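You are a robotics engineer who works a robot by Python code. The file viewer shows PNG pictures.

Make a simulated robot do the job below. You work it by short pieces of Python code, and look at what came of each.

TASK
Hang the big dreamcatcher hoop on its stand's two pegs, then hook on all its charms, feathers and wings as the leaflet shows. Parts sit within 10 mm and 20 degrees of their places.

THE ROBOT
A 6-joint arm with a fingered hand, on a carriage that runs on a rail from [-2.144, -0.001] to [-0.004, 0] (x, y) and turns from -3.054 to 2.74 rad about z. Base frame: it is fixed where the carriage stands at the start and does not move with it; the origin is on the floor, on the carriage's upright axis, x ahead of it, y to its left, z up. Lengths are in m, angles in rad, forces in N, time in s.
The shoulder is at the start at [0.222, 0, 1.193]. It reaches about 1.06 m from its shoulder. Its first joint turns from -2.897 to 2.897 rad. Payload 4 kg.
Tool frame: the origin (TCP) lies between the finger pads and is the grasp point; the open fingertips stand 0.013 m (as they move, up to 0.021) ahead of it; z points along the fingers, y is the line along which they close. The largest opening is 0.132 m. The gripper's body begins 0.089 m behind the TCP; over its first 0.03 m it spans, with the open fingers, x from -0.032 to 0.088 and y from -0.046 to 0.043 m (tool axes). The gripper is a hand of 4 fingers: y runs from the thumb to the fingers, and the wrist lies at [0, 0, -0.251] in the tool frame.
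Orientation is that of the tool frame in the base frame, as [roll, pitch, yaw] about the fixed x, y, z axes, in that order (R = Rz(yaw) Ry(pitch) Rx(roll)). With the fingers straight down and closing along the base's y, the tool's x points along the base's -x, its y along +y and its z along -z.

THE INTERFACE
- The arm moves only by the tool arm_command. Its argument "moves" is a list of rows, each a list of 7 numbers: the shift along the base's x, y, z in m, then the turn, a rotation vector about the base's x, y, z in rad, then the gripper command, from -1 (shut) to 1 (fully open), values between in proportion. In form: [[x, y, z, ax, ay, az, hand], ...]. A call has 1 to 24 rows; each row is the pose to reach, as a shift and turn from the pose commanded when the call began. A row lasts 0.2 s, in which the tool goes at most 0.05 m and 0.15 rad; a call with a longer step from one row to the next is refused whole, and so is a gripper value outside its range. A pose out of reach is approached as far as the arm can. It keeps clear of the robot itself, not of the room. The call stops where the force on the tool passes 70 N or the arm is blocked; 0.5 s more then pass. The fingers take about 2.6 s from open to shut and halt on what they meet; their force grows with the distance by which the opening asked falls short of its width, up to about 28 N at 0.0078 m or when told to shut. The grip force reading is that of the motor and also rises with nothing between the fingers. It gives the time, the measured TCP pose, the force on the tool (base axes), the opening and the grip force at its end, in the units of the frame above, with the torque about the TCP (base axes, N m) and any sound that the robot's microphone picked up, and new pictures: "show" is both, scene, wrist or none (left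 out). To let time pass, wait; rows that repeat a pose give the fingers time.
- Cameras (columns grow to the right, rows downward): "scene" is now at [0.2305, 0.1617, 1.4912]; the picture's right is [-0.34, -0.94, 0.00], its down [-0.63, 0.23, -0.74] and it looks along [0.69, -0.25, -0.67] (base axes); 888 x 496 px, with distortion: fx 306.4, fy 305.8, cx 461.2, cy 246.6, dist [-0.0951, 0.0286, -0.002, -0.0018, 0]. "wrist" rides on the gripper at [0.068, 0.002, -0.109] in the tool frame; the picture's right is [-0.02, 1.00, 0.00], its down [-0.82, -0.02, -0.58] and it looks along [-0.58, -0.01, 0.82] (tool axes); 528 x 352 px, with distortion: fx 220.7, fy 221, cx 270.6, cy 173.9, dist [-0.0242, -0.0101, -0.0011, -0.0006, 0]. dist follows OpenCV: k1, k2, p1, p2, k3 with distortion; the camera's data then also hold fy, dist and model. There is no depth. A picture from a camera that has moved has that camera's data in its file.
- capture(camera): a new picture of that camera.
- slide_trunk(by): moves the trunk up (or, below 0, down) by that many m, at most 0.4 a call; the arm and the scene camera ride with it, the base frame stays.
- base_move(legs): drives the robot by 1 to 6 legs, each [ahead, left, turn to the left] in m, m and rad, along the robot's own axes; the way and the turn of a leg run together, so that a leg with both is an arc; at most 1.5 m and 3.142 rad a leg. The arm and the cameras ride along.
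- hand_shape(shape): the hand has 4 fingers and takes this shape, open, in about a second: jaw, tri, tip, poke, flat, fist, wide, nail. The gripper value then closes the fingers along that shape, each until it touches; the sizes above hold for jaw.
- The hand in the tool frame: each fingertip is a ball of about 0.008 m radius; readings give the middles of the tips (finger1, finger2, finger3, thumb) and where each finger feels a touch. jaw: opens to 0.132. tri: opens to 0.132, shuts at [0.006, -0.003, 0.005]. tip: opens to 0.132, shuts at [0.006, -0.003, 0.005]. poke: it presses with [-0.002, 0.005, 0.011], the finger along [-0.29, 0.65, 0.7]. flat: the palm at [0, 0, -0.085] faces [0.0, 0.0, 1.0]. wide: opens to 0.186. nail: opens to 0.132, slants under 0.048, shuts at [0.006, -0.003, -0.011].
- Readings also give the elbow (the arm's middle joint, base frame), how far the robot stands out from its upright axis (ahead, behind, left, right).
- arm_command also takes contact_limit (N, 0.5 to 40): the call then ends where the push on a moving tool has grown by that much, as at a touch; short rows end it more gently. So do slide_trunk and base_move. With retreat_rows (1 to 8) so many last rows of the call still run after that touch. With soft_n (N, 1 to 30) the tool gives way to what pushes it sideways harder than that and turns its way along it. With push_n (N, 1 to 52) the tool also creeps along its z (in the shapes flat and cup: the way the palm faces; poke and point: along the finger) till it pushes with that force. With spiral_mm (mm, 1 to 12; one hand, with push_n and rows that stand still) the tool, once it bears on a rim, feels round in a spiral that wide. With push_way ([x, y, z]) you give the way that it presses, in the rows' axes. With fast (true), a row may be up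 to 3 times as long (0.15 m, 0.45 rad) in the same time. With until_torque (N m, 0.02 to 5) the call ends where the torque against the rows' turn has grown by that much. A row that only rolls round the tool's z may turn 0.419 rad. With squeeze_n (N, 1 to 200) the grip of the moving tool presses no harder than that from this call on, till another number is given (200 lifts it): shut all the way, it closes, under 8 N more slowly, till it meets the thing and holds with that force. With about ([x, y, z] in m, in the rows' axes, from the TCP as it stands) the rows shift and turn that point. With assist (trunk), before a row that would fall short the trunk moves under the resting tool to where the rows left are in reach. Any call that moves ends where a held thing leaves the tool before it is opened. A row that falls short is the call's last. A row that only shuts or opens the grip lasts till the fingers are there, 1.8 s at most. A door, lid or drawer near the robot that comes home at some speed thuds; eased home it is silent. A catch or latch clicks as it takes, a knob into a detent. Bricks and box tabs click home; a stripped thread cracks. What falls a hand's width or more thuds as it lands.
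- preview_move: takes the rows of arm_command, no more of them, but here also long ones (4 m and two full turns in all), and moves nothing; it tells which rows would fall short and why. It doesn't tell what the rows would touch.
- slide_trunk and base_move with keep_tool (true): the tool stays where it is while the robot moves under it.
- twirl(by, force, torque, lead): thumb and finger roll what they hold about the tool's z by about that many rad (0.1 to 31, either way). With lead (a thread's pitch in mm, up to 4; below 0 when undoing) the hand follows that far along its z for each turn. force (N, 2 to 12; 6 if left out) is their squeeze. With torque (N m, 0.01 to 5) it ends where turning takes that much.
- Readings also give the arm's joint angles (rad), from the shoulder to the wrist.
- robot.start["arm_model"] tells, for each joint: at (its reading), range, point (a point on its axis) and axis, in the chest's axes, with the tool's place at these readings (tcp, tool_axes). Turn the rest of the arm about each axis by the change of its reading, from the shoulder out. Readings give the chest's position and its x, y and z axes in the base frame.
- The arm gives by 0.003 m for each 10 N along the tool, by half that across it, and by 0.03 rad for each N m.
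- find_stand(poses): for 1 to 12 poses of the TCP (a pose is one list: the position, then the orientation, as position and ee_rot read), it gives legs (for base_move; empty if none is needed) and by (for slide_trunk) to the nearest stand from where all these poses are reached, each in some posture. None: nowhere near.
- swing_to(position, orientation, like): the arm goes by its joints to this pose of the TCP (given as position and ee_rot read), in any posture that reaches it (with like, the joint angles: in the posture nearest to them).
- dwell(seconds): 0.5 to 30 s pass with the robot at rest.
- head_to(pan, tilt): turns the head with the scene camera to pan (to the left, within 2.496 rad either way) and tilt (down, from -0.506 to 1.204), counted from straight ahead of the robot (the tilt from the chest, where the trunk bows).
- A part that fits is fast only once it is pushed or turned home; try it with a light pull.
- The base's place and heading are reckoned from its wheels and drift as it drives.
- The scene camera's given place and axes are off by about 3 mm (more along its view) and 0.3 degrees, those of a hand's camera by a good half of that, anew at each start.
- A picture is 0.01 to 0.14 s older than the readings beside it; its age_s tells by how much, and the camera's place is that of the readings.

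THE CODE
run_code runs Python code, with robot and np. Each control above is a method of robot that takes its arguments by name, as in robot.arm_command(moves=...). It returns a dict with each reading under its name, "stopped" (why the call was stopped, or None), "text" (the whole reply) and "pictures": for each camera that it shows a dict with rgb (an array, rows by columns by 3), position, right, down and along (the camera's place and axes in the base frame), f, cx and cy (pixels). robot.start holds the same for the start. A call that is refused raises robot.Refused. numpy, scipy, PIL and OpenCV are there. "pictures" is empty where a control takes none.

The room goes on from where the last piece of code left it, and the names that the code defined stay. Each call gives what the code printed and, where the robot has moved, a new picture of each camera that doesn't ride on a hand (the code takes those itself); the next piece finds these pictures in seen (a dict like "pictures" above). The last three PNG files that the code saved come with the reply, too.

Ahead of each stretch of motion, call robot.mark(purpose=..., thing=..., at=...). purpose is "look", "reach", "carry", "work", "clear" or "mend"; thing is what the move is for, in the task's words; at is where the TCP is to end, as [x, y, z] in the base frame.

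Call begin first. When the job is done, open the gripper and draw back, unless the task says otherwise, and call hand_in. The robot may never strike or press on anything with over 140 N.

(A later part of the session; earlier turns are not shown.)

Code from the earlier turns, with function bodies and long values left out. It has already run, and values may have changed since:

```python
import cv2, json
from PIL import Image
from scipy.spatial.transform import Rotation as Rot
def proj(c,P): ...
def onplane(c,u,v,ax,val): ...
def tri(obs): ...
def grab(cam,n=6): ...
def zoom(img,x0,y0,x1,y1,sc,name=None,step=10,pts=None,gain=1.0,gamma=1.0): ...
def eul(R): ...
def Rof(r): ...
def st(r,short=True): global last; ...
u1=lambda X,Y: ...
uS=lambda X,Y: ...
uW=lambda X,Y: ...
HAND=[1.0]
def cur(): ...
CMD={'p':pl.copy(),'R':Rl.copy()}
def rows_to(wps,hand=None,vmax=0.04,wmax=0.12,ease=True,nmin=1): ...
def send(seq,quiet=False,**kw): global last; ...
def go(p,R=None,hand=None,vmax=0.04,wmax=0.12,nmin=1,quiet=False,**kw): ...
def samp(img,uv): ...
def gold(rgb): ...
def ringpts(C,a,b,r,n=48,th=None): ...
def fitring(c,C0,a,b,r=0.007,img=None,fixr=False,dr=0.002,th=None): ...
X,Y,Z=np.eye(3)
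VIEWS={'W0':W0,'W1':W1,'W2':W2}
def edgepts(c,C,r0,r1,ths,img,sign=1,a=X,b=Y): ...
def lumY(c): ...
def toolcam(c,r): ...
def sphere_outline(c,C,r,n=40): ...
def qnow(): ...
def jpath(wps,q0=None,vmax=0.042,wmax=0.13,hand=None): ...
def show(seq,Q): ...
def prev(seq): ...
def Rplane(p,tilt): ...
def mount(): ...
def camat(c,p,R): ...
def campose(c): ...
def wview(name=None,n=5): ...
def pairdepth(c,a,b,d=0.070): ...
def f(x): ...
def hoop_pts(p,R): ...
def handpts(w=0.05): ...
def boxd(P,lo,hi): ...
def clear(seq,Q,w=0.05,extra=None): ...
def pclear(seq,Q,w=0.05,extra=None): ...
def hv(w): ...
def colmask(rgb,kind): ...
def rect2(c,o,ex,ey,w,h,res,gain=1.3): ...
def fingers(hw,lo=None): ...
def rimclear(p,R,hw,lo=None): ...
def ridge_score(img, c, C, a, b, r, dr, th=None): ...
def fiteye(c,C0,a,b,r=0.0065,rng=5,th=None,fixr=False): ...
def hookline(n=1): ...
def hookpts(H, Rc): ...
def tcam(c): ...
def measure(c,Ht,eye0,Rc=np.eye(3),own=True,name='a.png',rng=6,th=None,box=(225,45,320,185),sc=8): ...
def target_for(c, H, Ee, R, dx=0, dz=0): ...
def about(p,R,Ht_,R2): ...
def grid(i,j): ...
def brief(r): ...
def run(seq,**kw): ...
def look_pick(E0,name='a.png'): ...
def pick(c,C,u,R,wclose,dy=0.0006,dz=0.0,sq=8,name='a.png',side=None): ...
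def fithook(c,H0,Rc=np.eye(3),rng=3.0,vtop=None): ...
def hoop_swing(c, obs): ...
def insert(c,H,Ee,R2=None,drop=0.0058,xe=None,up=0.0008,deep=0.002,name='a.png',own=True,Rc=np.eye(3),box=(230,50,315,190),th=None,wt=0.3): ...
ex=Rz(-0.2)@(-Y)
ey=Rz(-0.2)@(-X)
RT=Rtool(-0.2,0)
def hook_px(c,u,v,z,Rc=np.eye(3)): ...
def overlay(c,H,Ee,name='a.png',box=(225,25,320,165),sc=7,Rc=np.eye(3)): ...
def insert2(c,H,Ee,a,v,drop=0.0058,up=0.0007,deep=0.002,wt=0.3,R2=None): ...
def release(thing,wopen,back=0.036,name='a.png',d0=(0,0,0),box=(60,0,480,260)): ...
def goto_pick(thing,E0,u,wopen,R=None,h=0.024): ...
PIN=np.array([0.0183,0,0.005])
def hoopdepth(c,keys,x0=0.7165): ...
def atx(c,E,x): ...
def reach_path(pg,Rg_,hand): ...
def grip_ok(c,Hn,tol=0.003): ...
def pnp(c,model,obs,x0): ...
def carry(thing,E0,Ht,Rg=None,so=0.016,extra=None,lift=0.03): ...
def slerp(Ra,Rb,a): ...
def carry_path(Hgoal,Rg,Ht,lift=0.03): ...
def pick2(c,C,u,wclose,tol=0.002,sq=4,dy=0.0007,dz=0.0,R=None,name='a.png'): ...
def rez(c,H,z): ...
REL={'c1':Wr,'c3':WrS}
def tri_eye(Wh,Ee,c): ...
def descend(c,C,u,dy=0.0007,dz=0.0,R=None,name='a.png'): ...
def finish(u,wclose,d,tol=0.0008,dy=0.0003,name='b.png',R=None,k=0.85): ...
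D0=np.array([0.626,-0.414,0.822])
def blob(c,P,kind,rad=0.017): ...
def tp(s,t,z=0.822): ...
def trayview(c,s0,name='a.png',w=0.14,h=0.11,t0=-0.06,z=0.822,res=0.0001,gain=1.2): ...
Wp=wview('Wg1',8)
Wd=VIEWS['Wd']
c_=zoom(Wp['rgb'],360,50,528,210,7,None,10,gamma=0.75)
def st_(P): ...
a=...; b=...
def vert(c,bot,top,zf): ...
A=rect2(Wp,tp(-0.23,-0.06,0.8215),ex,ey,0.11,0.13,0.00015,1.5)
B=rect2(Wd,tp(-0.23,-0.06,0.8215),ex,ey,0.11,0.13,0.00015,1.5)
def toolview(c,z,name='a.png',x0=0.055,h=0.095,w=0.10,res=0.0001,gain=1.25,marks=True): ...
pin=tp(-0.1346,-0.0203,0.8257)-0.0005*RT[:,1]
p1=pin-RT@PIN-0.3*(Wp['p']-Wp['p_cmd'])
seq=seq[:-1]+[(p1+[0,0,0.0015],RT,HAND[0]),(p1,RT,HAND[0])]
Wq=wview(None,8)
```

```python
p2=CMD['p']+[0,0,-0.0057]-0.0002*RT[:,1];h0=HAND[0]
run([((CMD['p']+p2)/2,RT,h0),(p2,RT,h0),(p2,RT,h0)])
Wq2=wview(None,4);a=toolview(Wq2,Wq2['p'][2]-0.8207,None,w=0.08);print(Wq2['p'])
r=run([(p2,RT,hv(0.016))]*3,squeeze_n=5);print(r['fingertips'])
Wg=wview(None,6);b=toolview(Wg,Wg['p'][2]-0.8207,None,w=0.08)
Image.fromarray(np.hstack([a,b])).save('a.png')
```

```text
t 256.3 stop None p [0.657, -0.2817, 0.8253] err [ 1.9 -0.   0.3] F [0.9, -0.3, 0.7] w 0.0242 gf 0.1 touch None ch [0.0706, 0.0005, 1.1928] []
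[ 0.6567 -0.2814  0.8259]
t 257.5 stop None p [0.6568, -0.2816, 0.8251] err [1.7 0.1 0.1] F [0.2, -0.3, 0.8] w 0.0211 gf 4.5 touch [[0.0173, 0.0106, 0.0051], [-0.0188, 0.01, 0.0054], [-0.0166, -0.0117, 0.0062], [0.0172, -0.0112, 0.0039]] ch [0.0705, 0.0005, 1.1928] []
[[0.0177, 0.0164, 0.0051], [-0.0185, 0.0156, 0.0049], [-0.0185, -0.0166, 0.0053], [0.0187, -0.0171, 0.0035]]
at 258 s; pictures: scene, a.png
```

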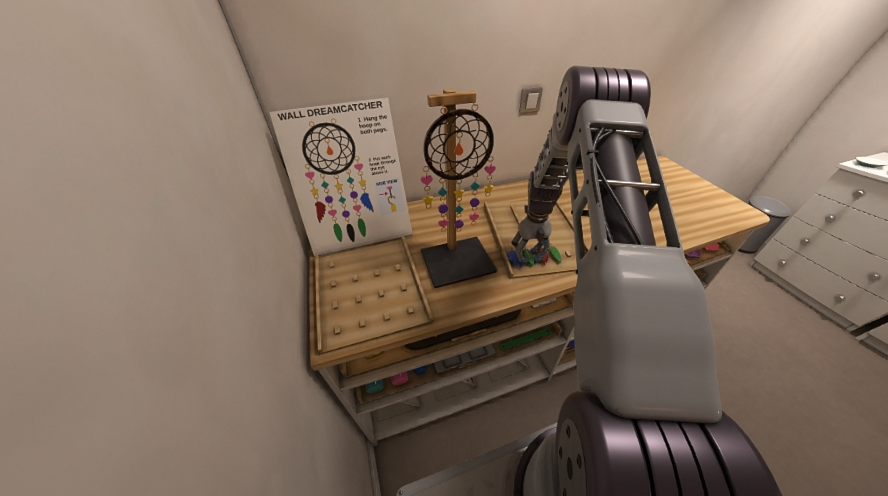

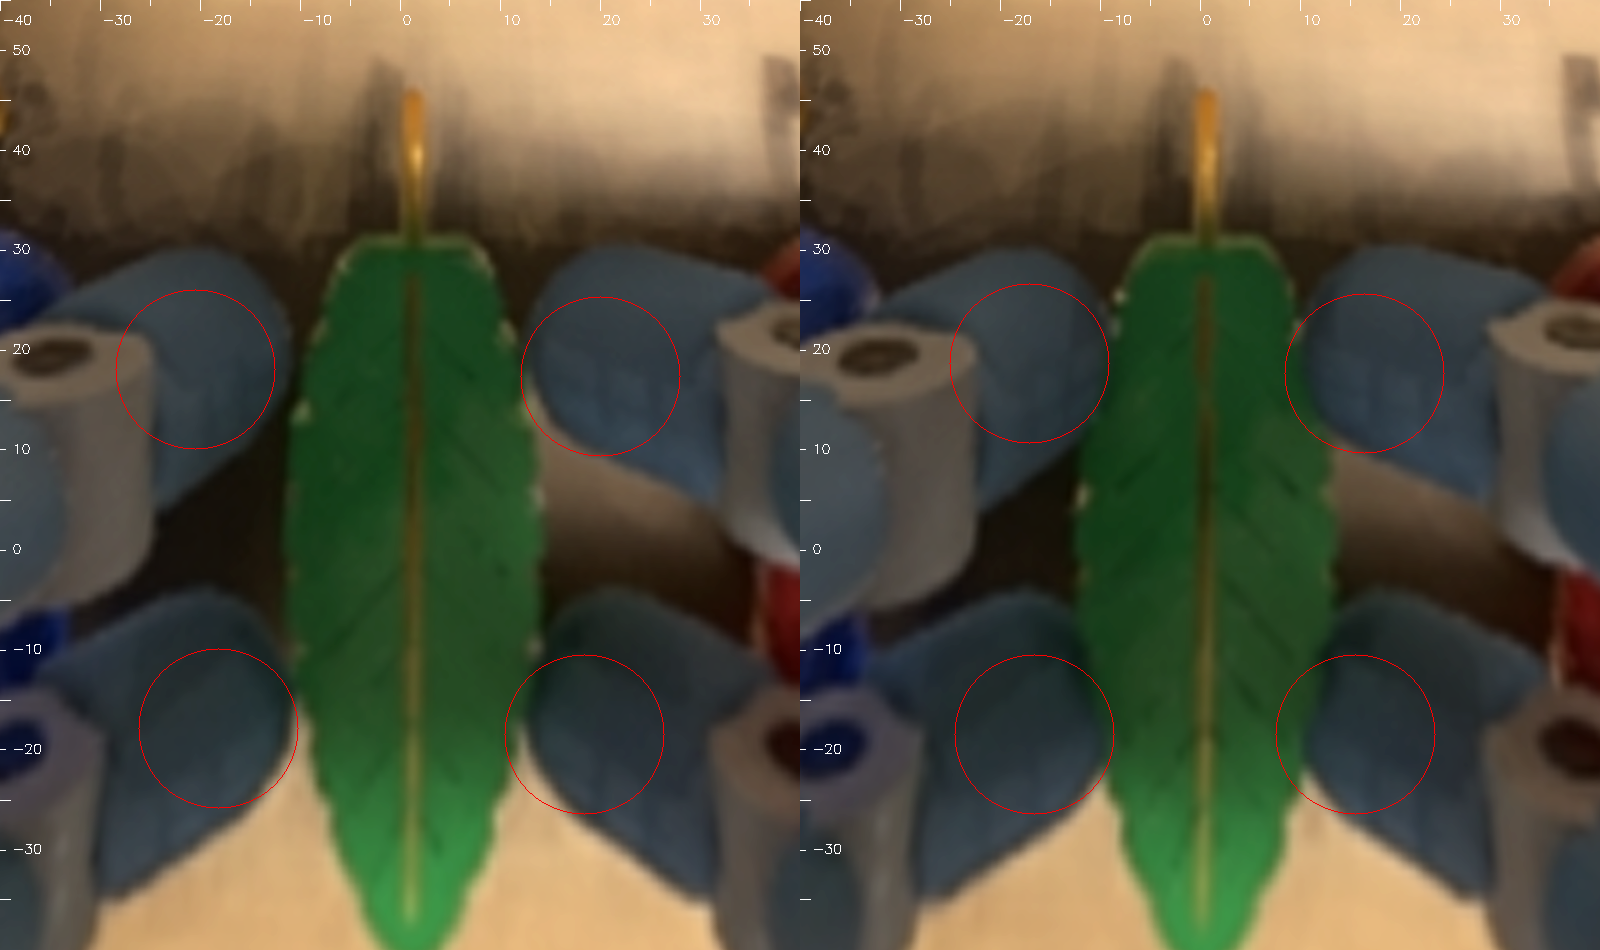

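```python
H,_=measure(Wg,np.array([0.043,0.0006,0.0074]),None,own=False,name=None)
Ht=H.copy();E0=np.array([0.718,-0.024,0.9523])
Eo,ro,so_=fiteye(REL['c2b'],E0,Y,Z,rng=5);print(Eo,ro,so_)
E0=np.array([0.718,Eo[1],Eo[2]])
FEA=np.array([[-0.04,0,0.0074,0.005],[0.0,0,0.0074,0.004]])
Wh=carry('green feather',E0,Ht,so=0.018,extra=FEA)
print(last['joint angles'],last['touch'])
H,Ee=measure(Wh,Ht,E0,box=(228,40,318,180),sc=7,own=False)
```

```text
top px [269.2  76.1]
hook [0.0424 0.0006 0.0074] dH mm [-0.6  0.   0. ] scores 0.88 0.38
[ 0.718  -0.0234  0.9529] 0.006431413636002475 0.5509591102600098
19 every row is in reach fi dream [61, 57, 56, 53, 55, 57, 57, 51, 38, 28, 28, 32, 34, 33, 32, 15, 2]
t 261.7 stop None p [0.6907, -0.0237, 0.9117] err [-1.9 -0.9  1.2] F [-0.1, 0.0, -0.1] w 0.0206 gf 4.9 touch [[0.0175, 0.011, 0.0052], [-0.0172, 0.0106, 0.0049], [-0.0166, -0.0112, 0.0054], [0.0167, -0.0116, 0.0043]] ch [0.0706, 0.0005, 1.1928] []
[[0.0177, 0.0164, 0.0051], [-0.0185, 0.0156, 0.0049], [-0.0185, -0.0166, 0.0053], [0.0187, -0.0171, 0.0035]]
pose-cmd [-0.3 -0.1  0.5] [-1.9 -0.9  1.2]
[0.065, 1.257, 0.0, 2.11, -0.073, -1.798, 1.552] [[0.0175, 0.011, 0.0052], [-0.0172, 0.0106, 0.0049], [-0.0166, -0.0112, 0.0054], [0.0167, -0.0116, 0.0043]]
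  top px [269.5  76. ]
hook [0.0425 0.0007 0.0074] dH mm [0.  0.1 0. ] scores 0.71 0.26
target eye [ 0.718  -0.0233  0.9525] 0.0065 0.72 shift mm [ 0.   0.1 -0.4]
eye-hook mm [19.2  0.6 -1.3]
at 262 s; pictures: scene, a.png
```

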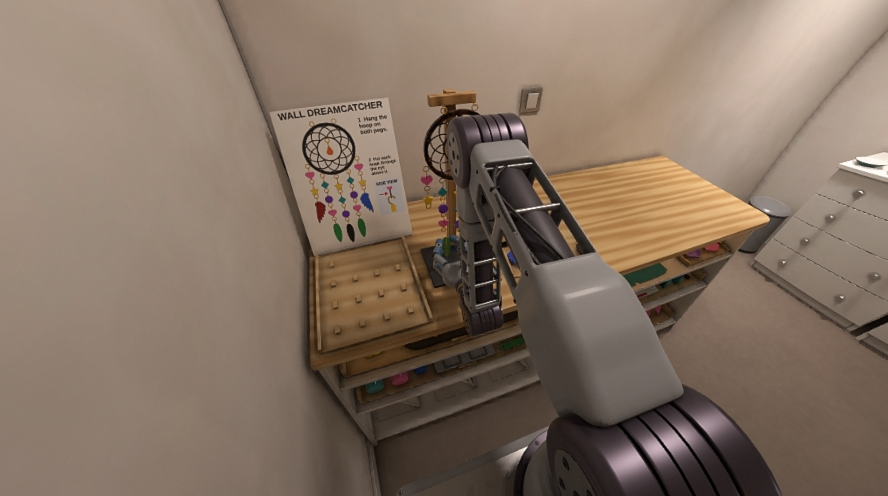

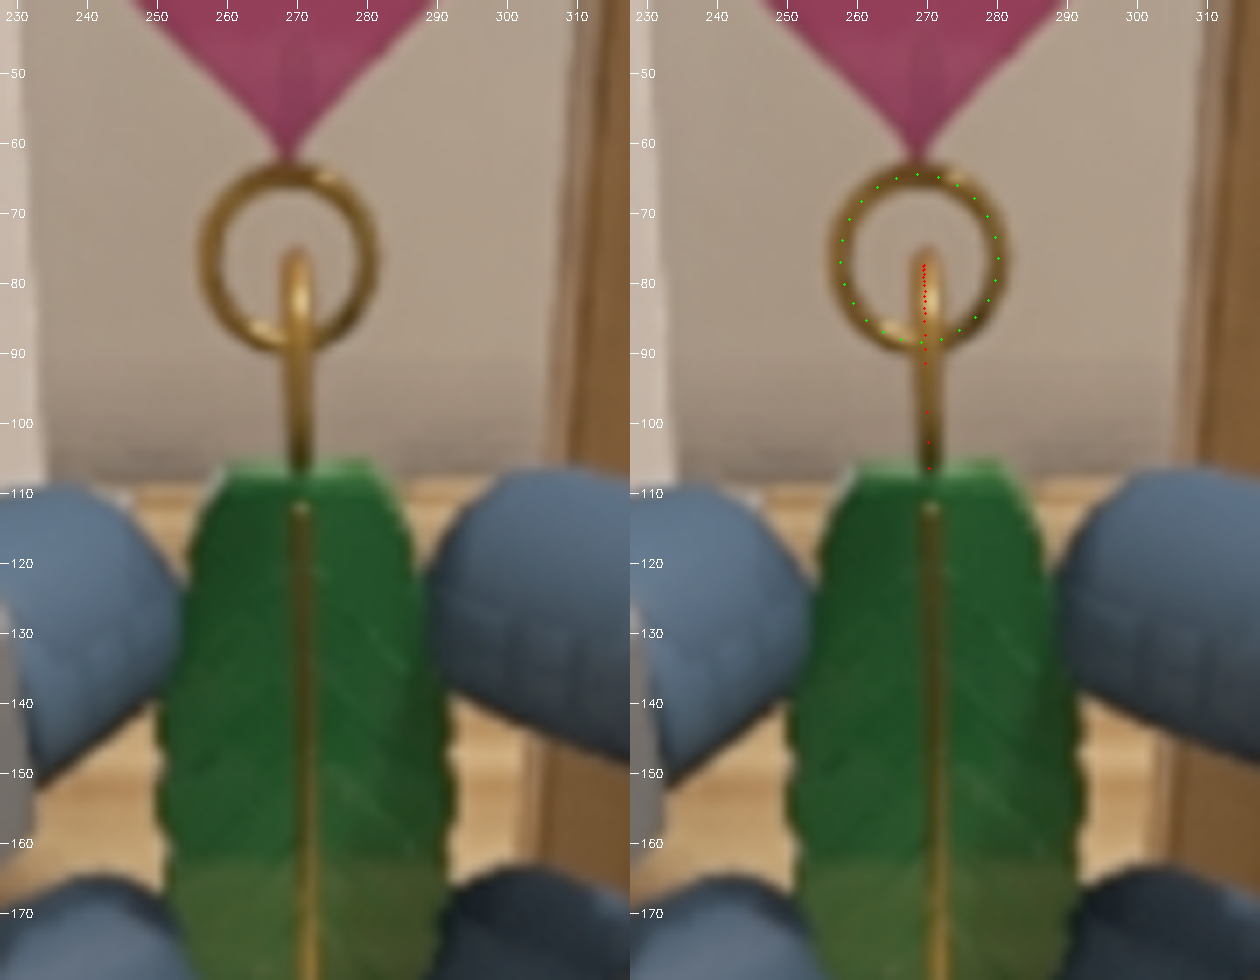

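```python
H=rez(Wh,H,0.007)
Ee=atx(Wh,Ee,0.7178)
Wi=insert2(Wh,H,Ee,X,Z,drop=0.006)
_=measure(Wi,H,Ee,box=(228,30,318,170),sc=7,rng=4,own=False)
```

```text
t 263.6 stop None p [0.7109, -0.0225, 0.9043] err [-0.8 -0.1  0.4] F [0.6, -0.3, 0.2] w 0.0206 gf 4.8 touch [[0.0177, 0.0104, 0.0046], [-0.0186, 0.0111, 0.0048], [-0.0175, -0.0105, 0.004], [0.0175, -0.0115, 0.0042]] ch [0.0705, 0.0005, 1.1928] []
  top px [269.4  76.2]
hook [0.0425 0.0007 0.007 ] dH mm [-0.1  0.   0. ] scores 0.62 0.26
target eye [ 0.7178 -0.0237  0.9517] 0.0065 0.86 shift mm [ 0.  -0.4 -0.8]
eye-hook mm [ 0.1 -0.2  4.7]
at 264 s; pictures: scene, a.png
```

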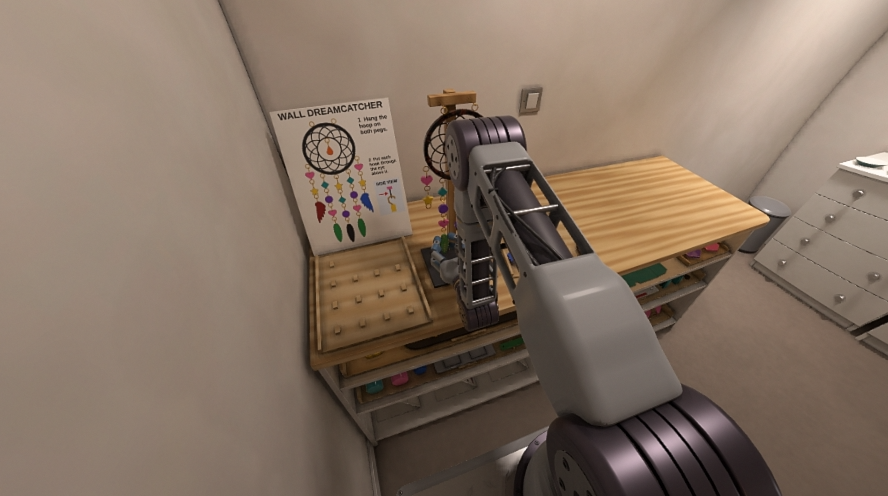

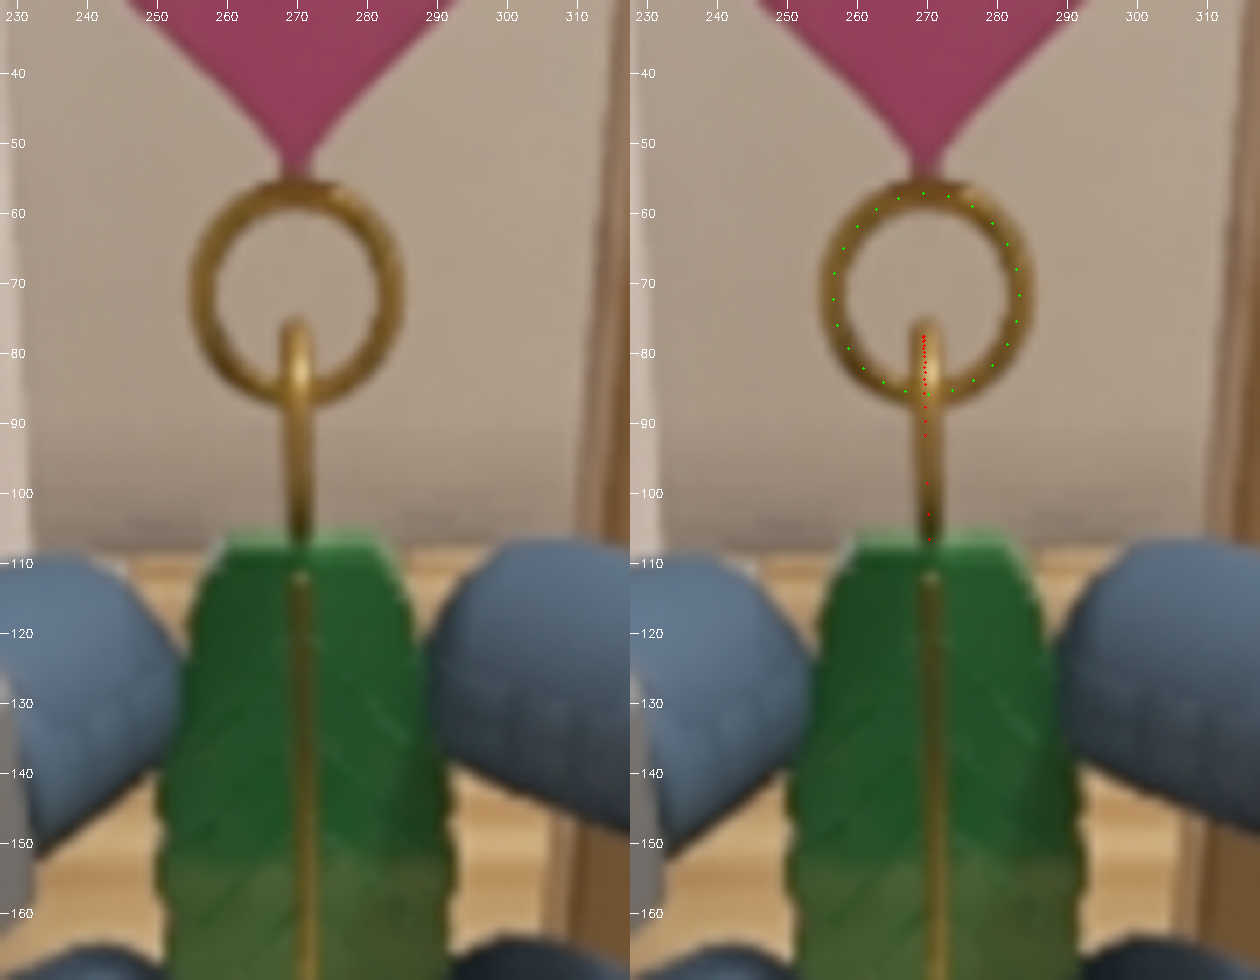

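```python
Wr=release('green feather',0.030,name='b.png',d0=(0.5,0,-1.3));REL['c2c']=Wr
print(last.get('touch'))
```

```text
t 266.0 stop None p [0.6728, -0.0217, 0.9033] err [-3.4  0.7  0.7] F [-0.4, -0.1, 0.5] w 0.0308 gf 0.0 touch None ch [0.0706, 0.0005, 1.1928] []
None
at 266 s; pictures: scene, b.png
```

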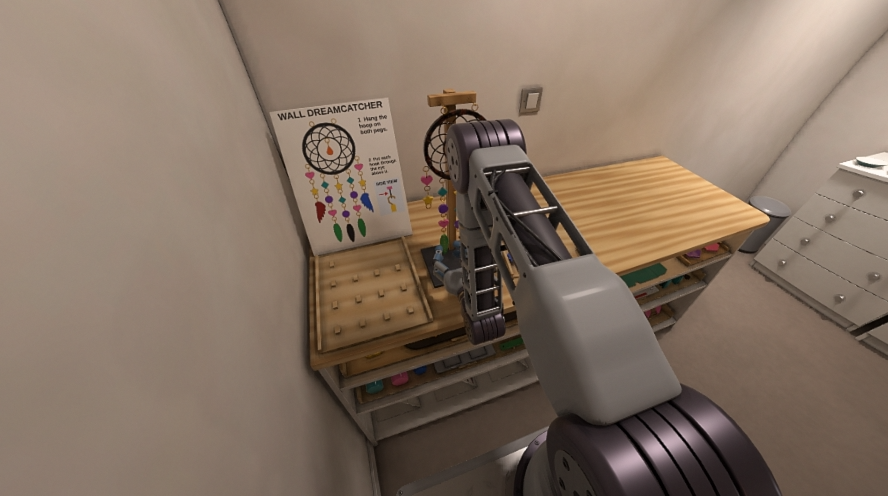

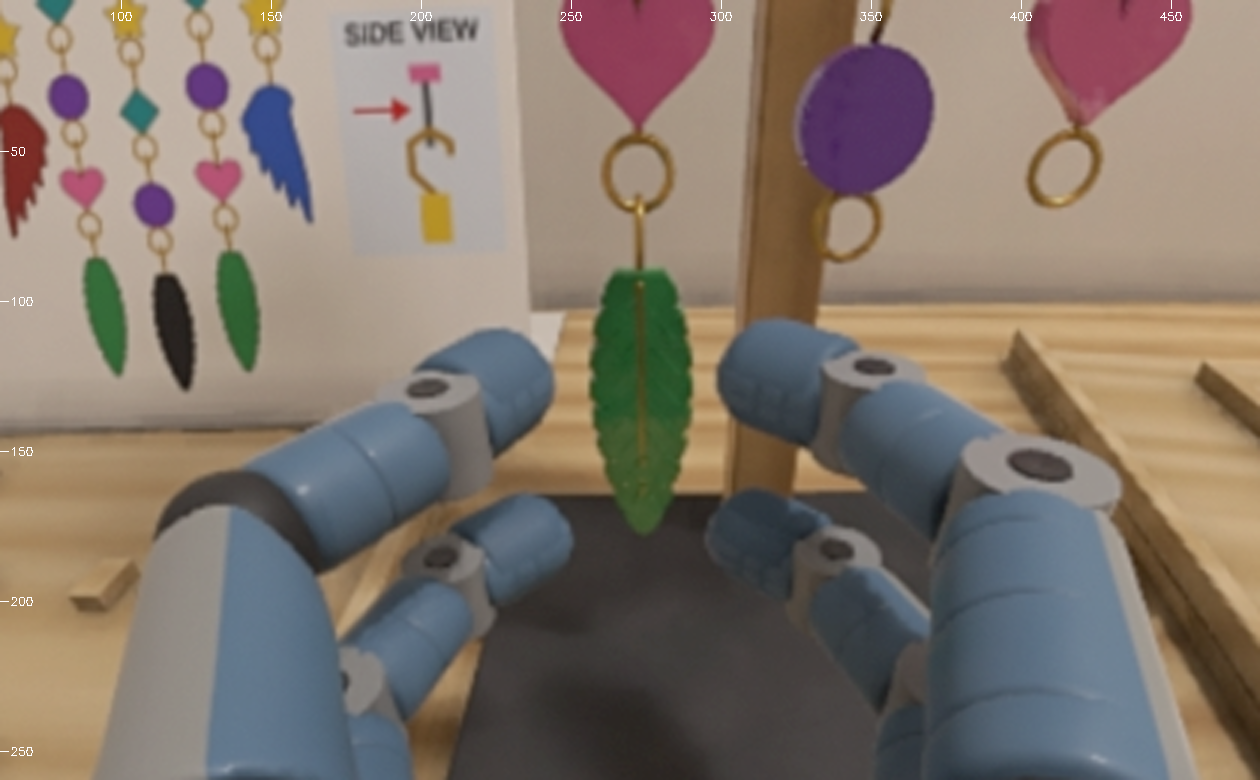

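```python
goto_pick('green feather',tp(-0.0445+0.0006,-0.027,0.8207),0.0,0.026,R=RT,h=0.013)
Wp=wview('Wg2',8);print((Wp['p']-Wp['p_cmd'])*1e3,last['fingertips'])
_=trayview(Wp,-0.0445,w=0.15,z=0.8207)
_=toolview(Wp,Wp['p'][2]-0.8207,'b.png',x0=0.045,w=0.13)
```

```text
17 every row is in reach fi {'dream': 10, 'table': -1}
t 269.8 stop None p [0.6433, -0.375, 0.839] err [ 0.1 -2.3  0.3] F [0.5, 0.4, -0.4] w 0.0265 gf 0.0 touch None ch [0.0705, 0.0004, 1.1928] []
[-0.2122 -2.3122  0.6213] [[0.0175, 0.021, 0.0043], [-0.0184, 0.0205, 0.0038], [-0.0185, -0.0206, 0.0049], [0.0183, -0.0209, 0.0048]]
at 270 s; pictures: scene, a.png, b.png
```

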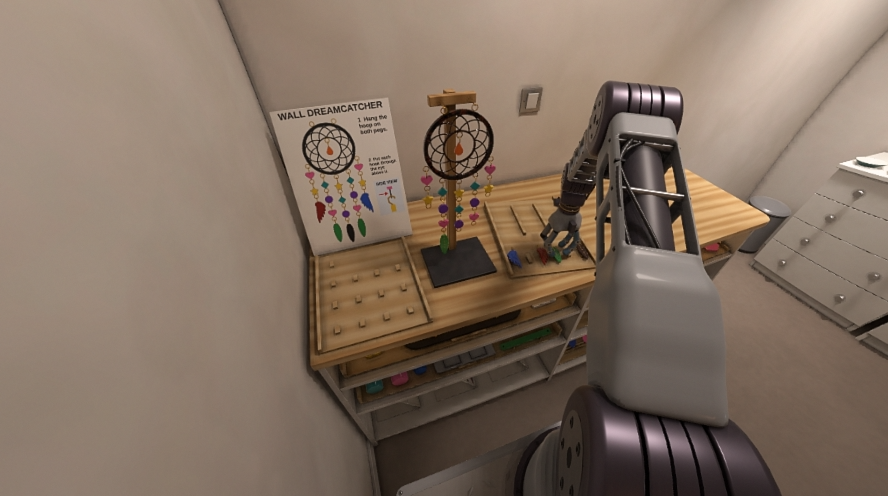

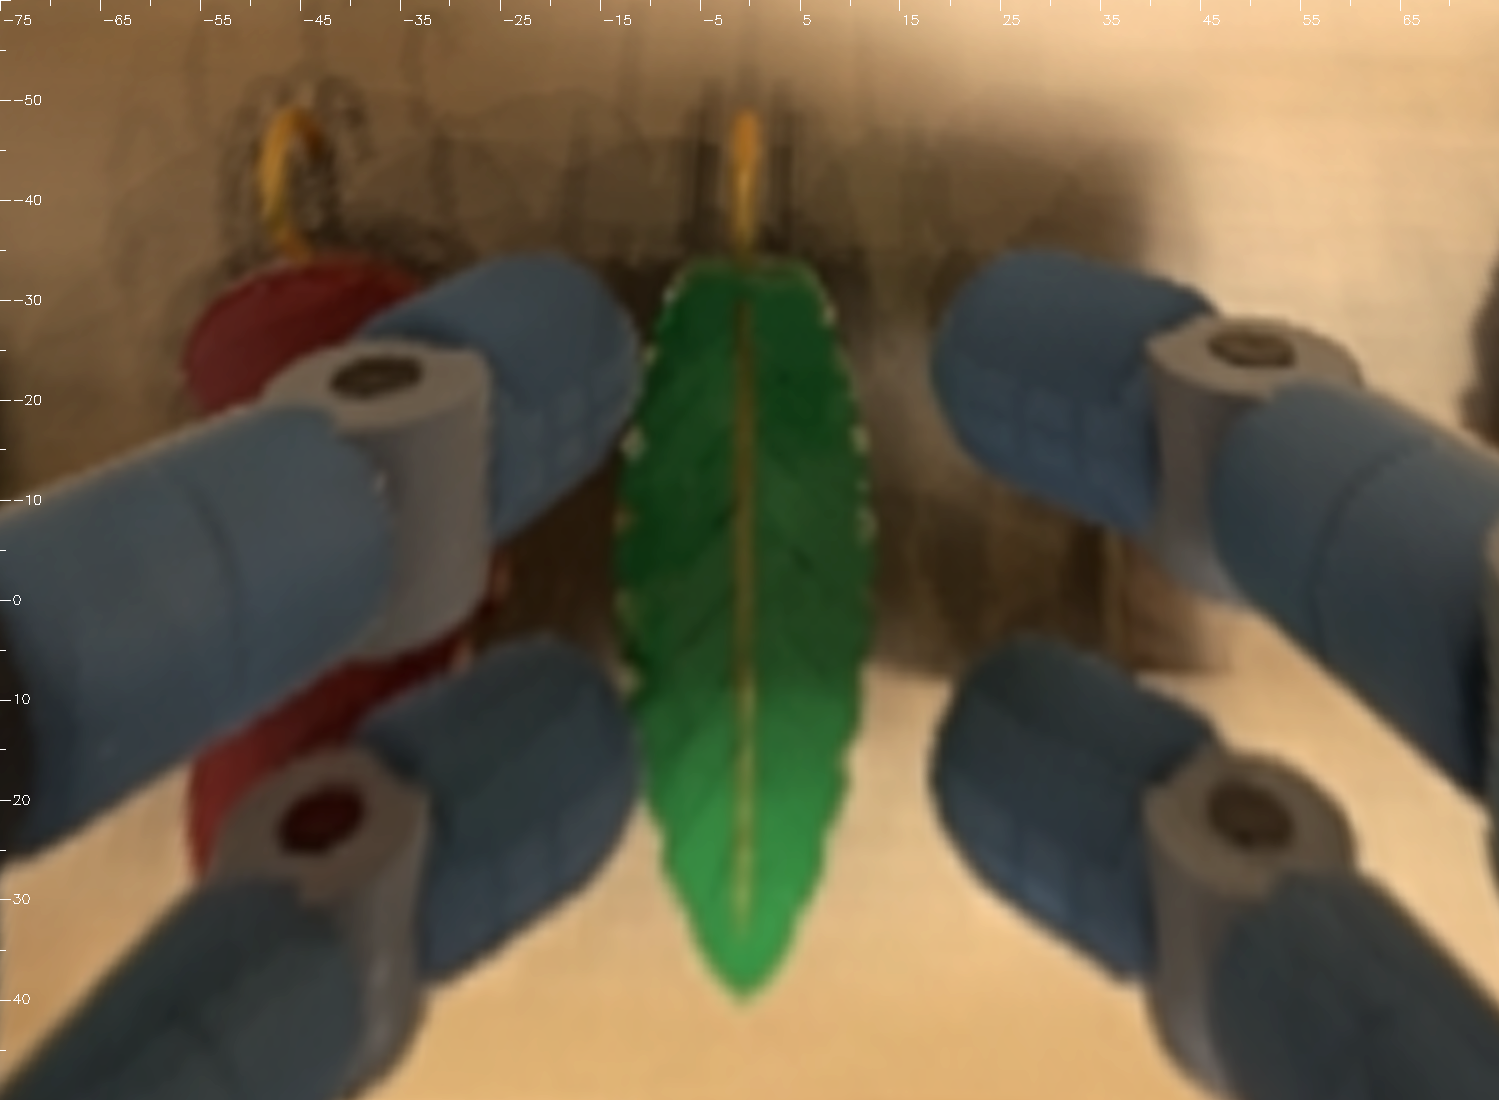

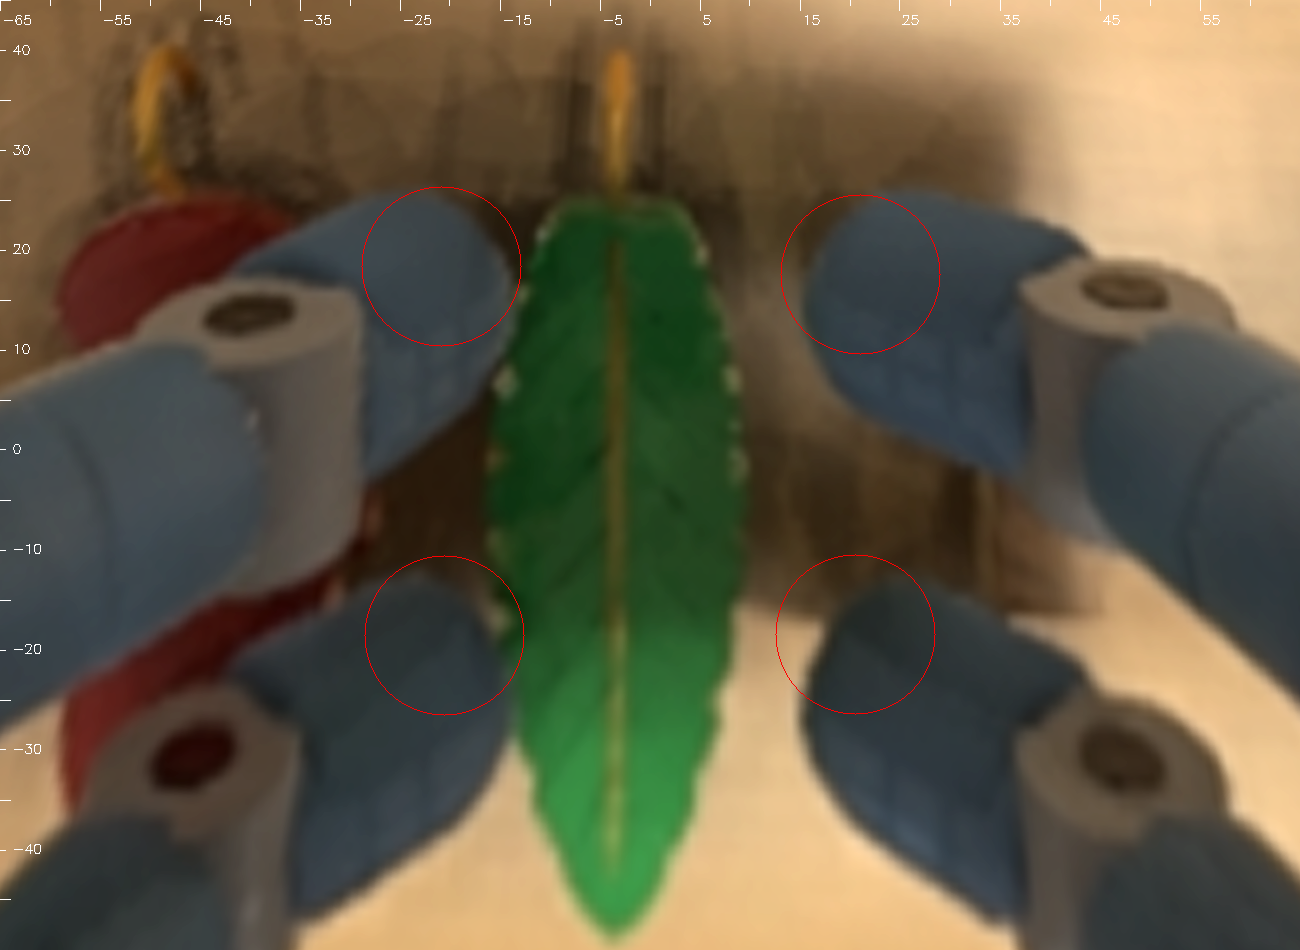

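```python
def Rroll(R,a): return R@Rot.from_rotvec([a,0,0]).as_matrix()
Rr=Rroll(RT,np.radians(8))
Fp=Wp['p']+Wp['R']@np.array([0.0180,-0.0033,Wp['p'][2]-0.8207]);print(st_(Fp))
PINV=np.array([0.0183,0.0004,0.005])   # pinch centre as seen, a little toward the left clearance
pin=Fp.copy();pin[2]=0.8207+0.0035
p1=pin-Rr@PINV-0.2*(Wp['p']-Wp['p_cmd'])
h0=HAND[0];p0=CMD['p'].copy()
run([(p0+(p1-p0)*[0.6,0.6,0.3],slerp(RT,Rr,0.55),h0),(p1+[0,0,0.0025],Rr,h0),(p1,Rr,h0),(p1,Rr,h0)])
def fingerview(c,s0,name='a.png',w=0.10,z=0.8207):
    im=trayview(c,s0,None,w=w,z=z,gain=1.35)
    for f in c['read']['fingertips']:
        P=c['p']+c['R']@(np.array(f)+[0,0.0006,0]);q=st_(P);print('  tip s,t,h',round(q[0]-s0*1e3,1),q[1],round(q[2]-z*1e3,1))
        cv2.circle(im,(int((q[0]*1e-3-s0+w/2)/0.0001),int((q[1]*1e-3+0.06)/0.0001)),80,(255,0,0),1)
    if name: Image.fromarray(im).save(name)
    return im
Wq=wview(None,8);print((Wq['p']-Wq['p_cmd'])*1e3);_=fingerview(Wq,-0.0445,w=0.12)
```

```text
[-45.  -27.  820.7]
t 270.8 stop None p [0.6437, -0.3728, 0.8287] err [ 0.3 -1.4 -0.4] F [1.5, -0.1, 0.3] w 0.0265 gf 0.0 touch None ch [0.0705, 0.0005, 1.1928] []
[ 1.1888 -1.2351 -0.5381]
  tip s,t,h 21.0 -27.6 0.6
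  tip s,t,h 20.7 8.3 1.2
  tip s,t,h -20.2 8.5 5.7
  tip s,t,h -20.5 -28.3 5.9
at 271 s; pictures: scene, a.png
```

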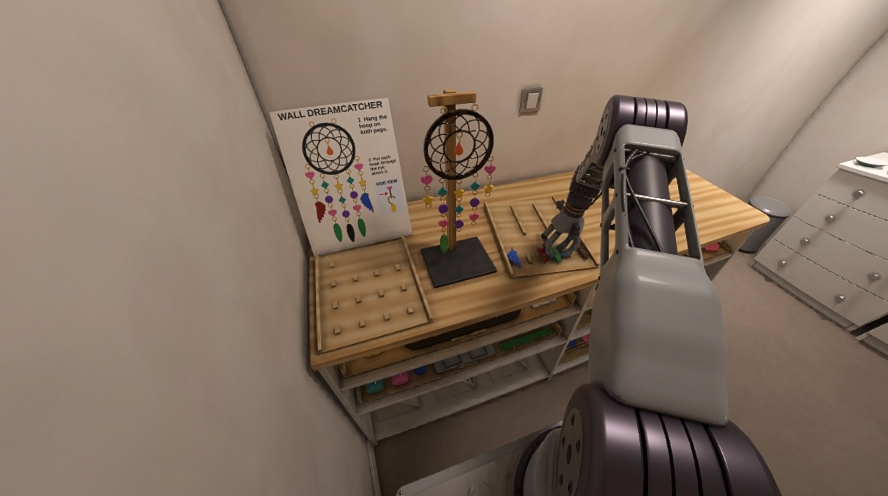

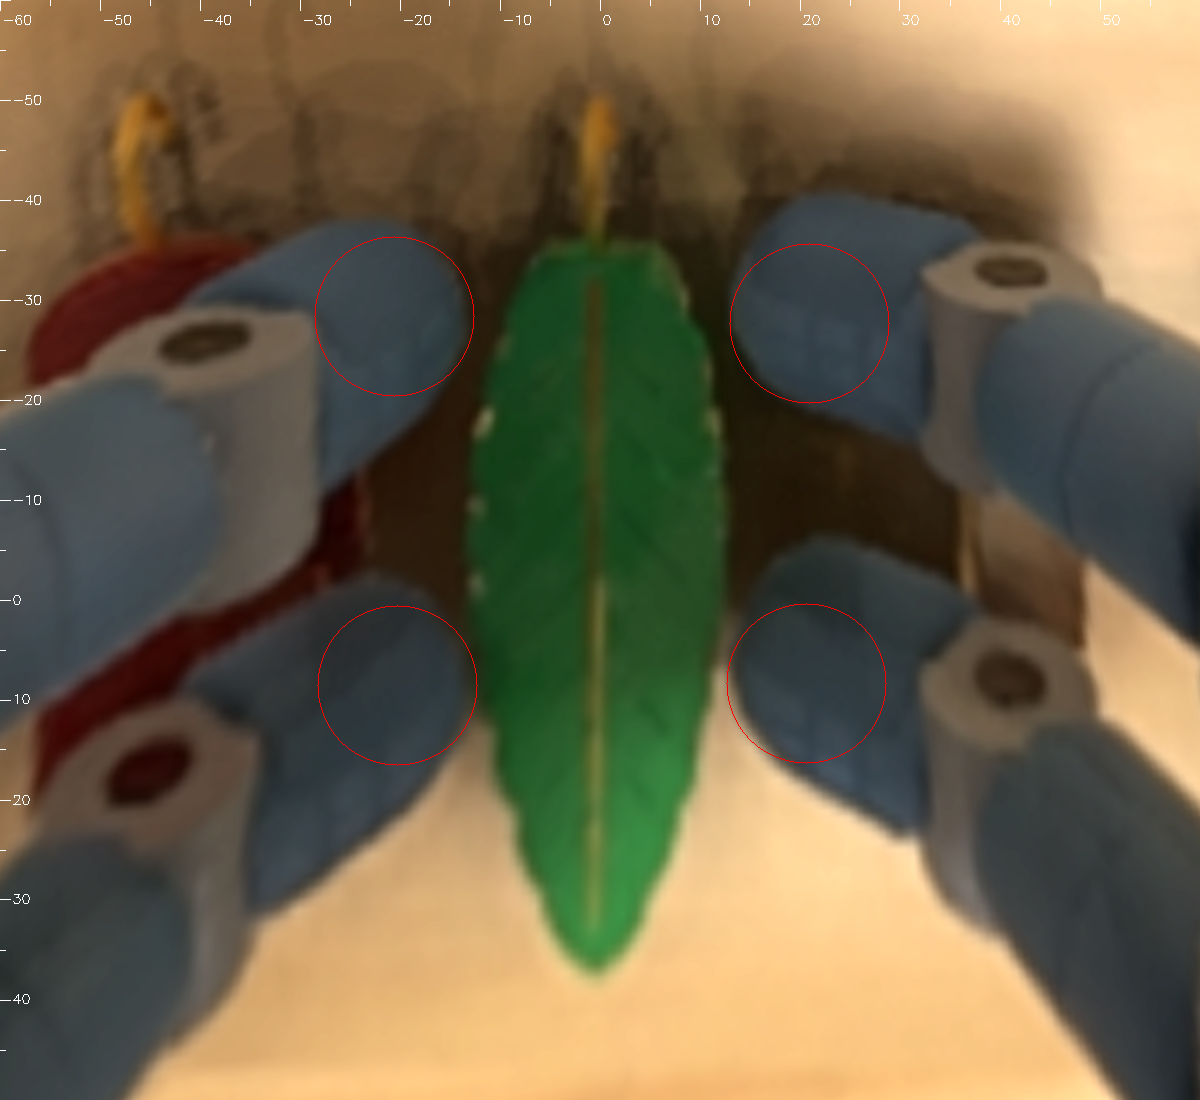

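```python
p2=CMD['p']+[0,0,-0.0038]-0.0003*ex+0.0003*ey;h0=HAND[0]
r=run([((CMD['p']+p2)/2,Rr,h0),(p2,Rr,h0),(p2,Rr,h0)]+[(p2,Rr,hv(0.0135))]*3,squeeze_n=5);print(r['fingertips'])
Wg=wview(None,8);print((Wg['p']-Wg['p_cmd'])*1e3);_=fingerview(Wg,-0.0445,w=0.12)
```

```text
t 272.4 stop None p [0.6441, -0.3716, 0.8259] err [ 0.9 -0.5  0.6] F [0.1, -0.4, 0.9] w 0.0201 gf 3.9 touch [[0.0163, 0.0103, 0.0047], [-0.0175, 0.012, 0.0054], [-0.0169, -0.0105, 0.0044], [0.0163, -0.0093, 0.0041]] ch [0.0705, 0.0005, 1.1928] []
[[0.0183, 0.0162, 0.0042], [-0.0181, 0.0187, 0.0046], [-0.0181, -0.0176, 0.0054], [0.0173, -0.0162, 0.0042]]
[0.1888 0.0833 0.3382]
  tip s,t,h 14.9 -26.8 -1.6
  tip s,t,h 17.4 9.6 -2.3
  tip s,t,h -18.7 9.7 1.9
  tip s,t,h -17.2 -25.7 2.9
at 272 s; pictures: scene, a.png
```

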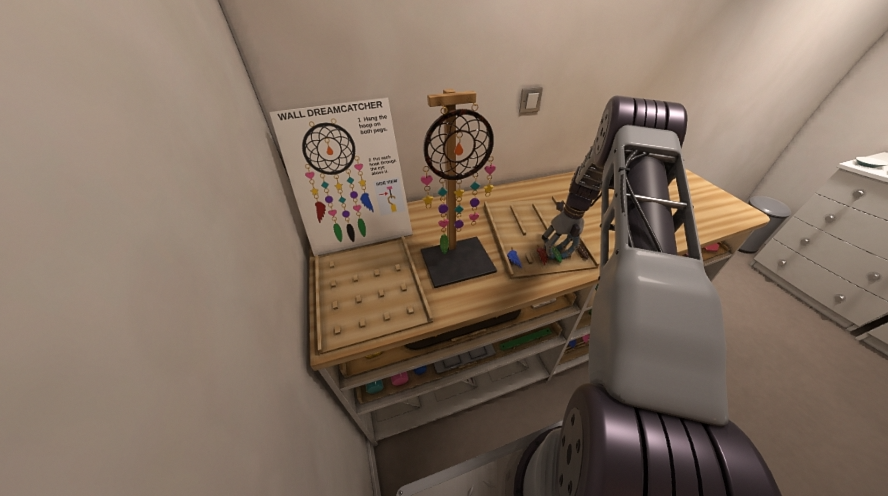

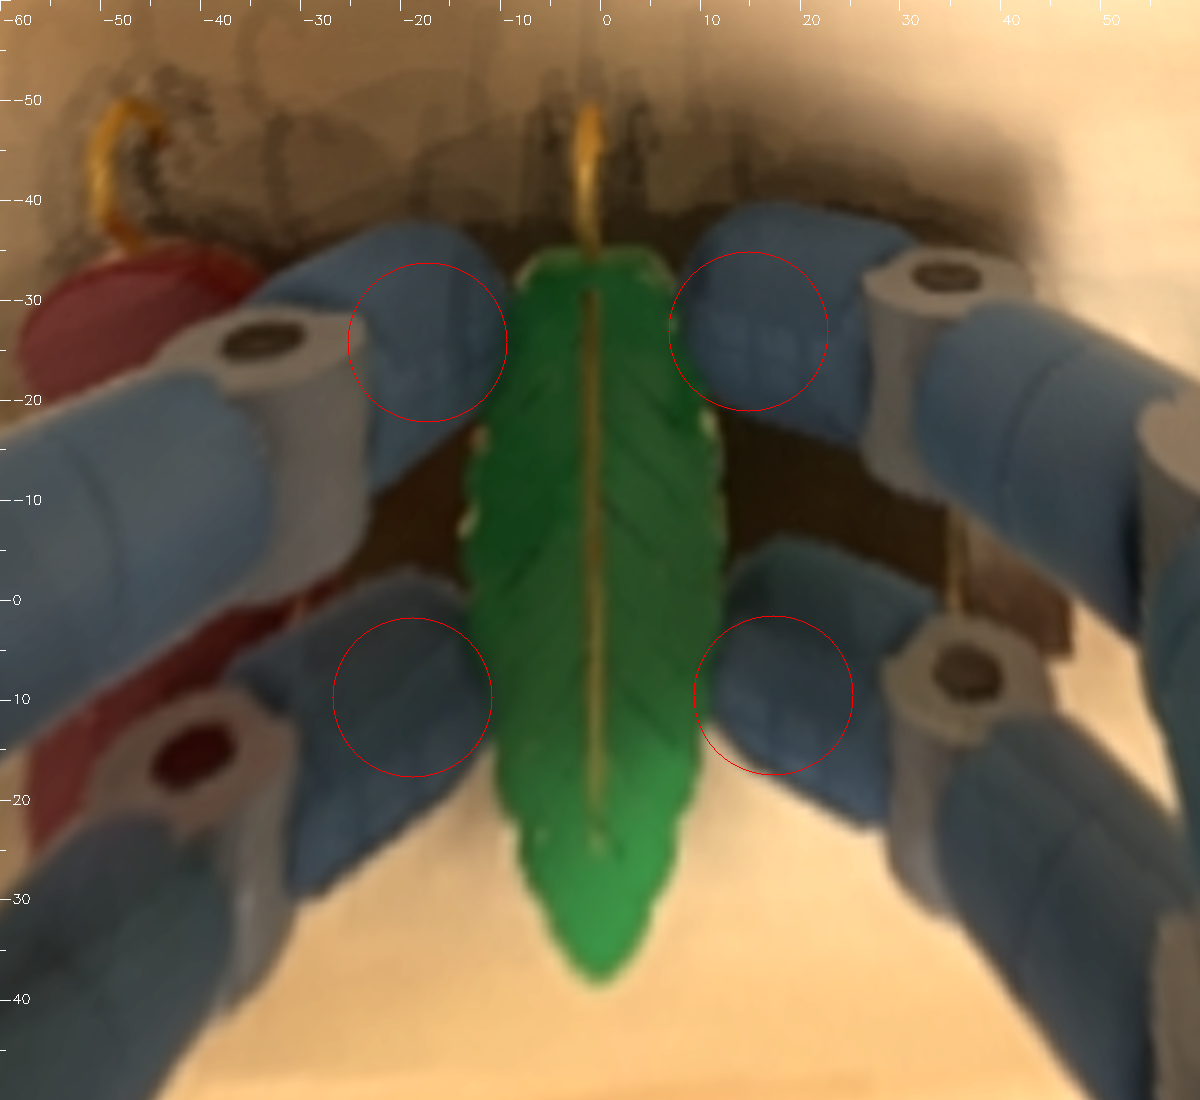

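```python
a=zoom(Wq['rgb'],130,55,300,235,5,None,20,gamma=0.7);b=zoom(Wg['rgb'],130,55,300,235,5,None,20,gamma=0.7)
Image.fromarray(np.hstack([a,b])).save('a.png')
c=grab('scene',10);zoom(c['rgb'],500,225,600,285,12,'b.png',10,gamma=0.8)
```

```text
at 272 s; pictures: a.png, b.png
```

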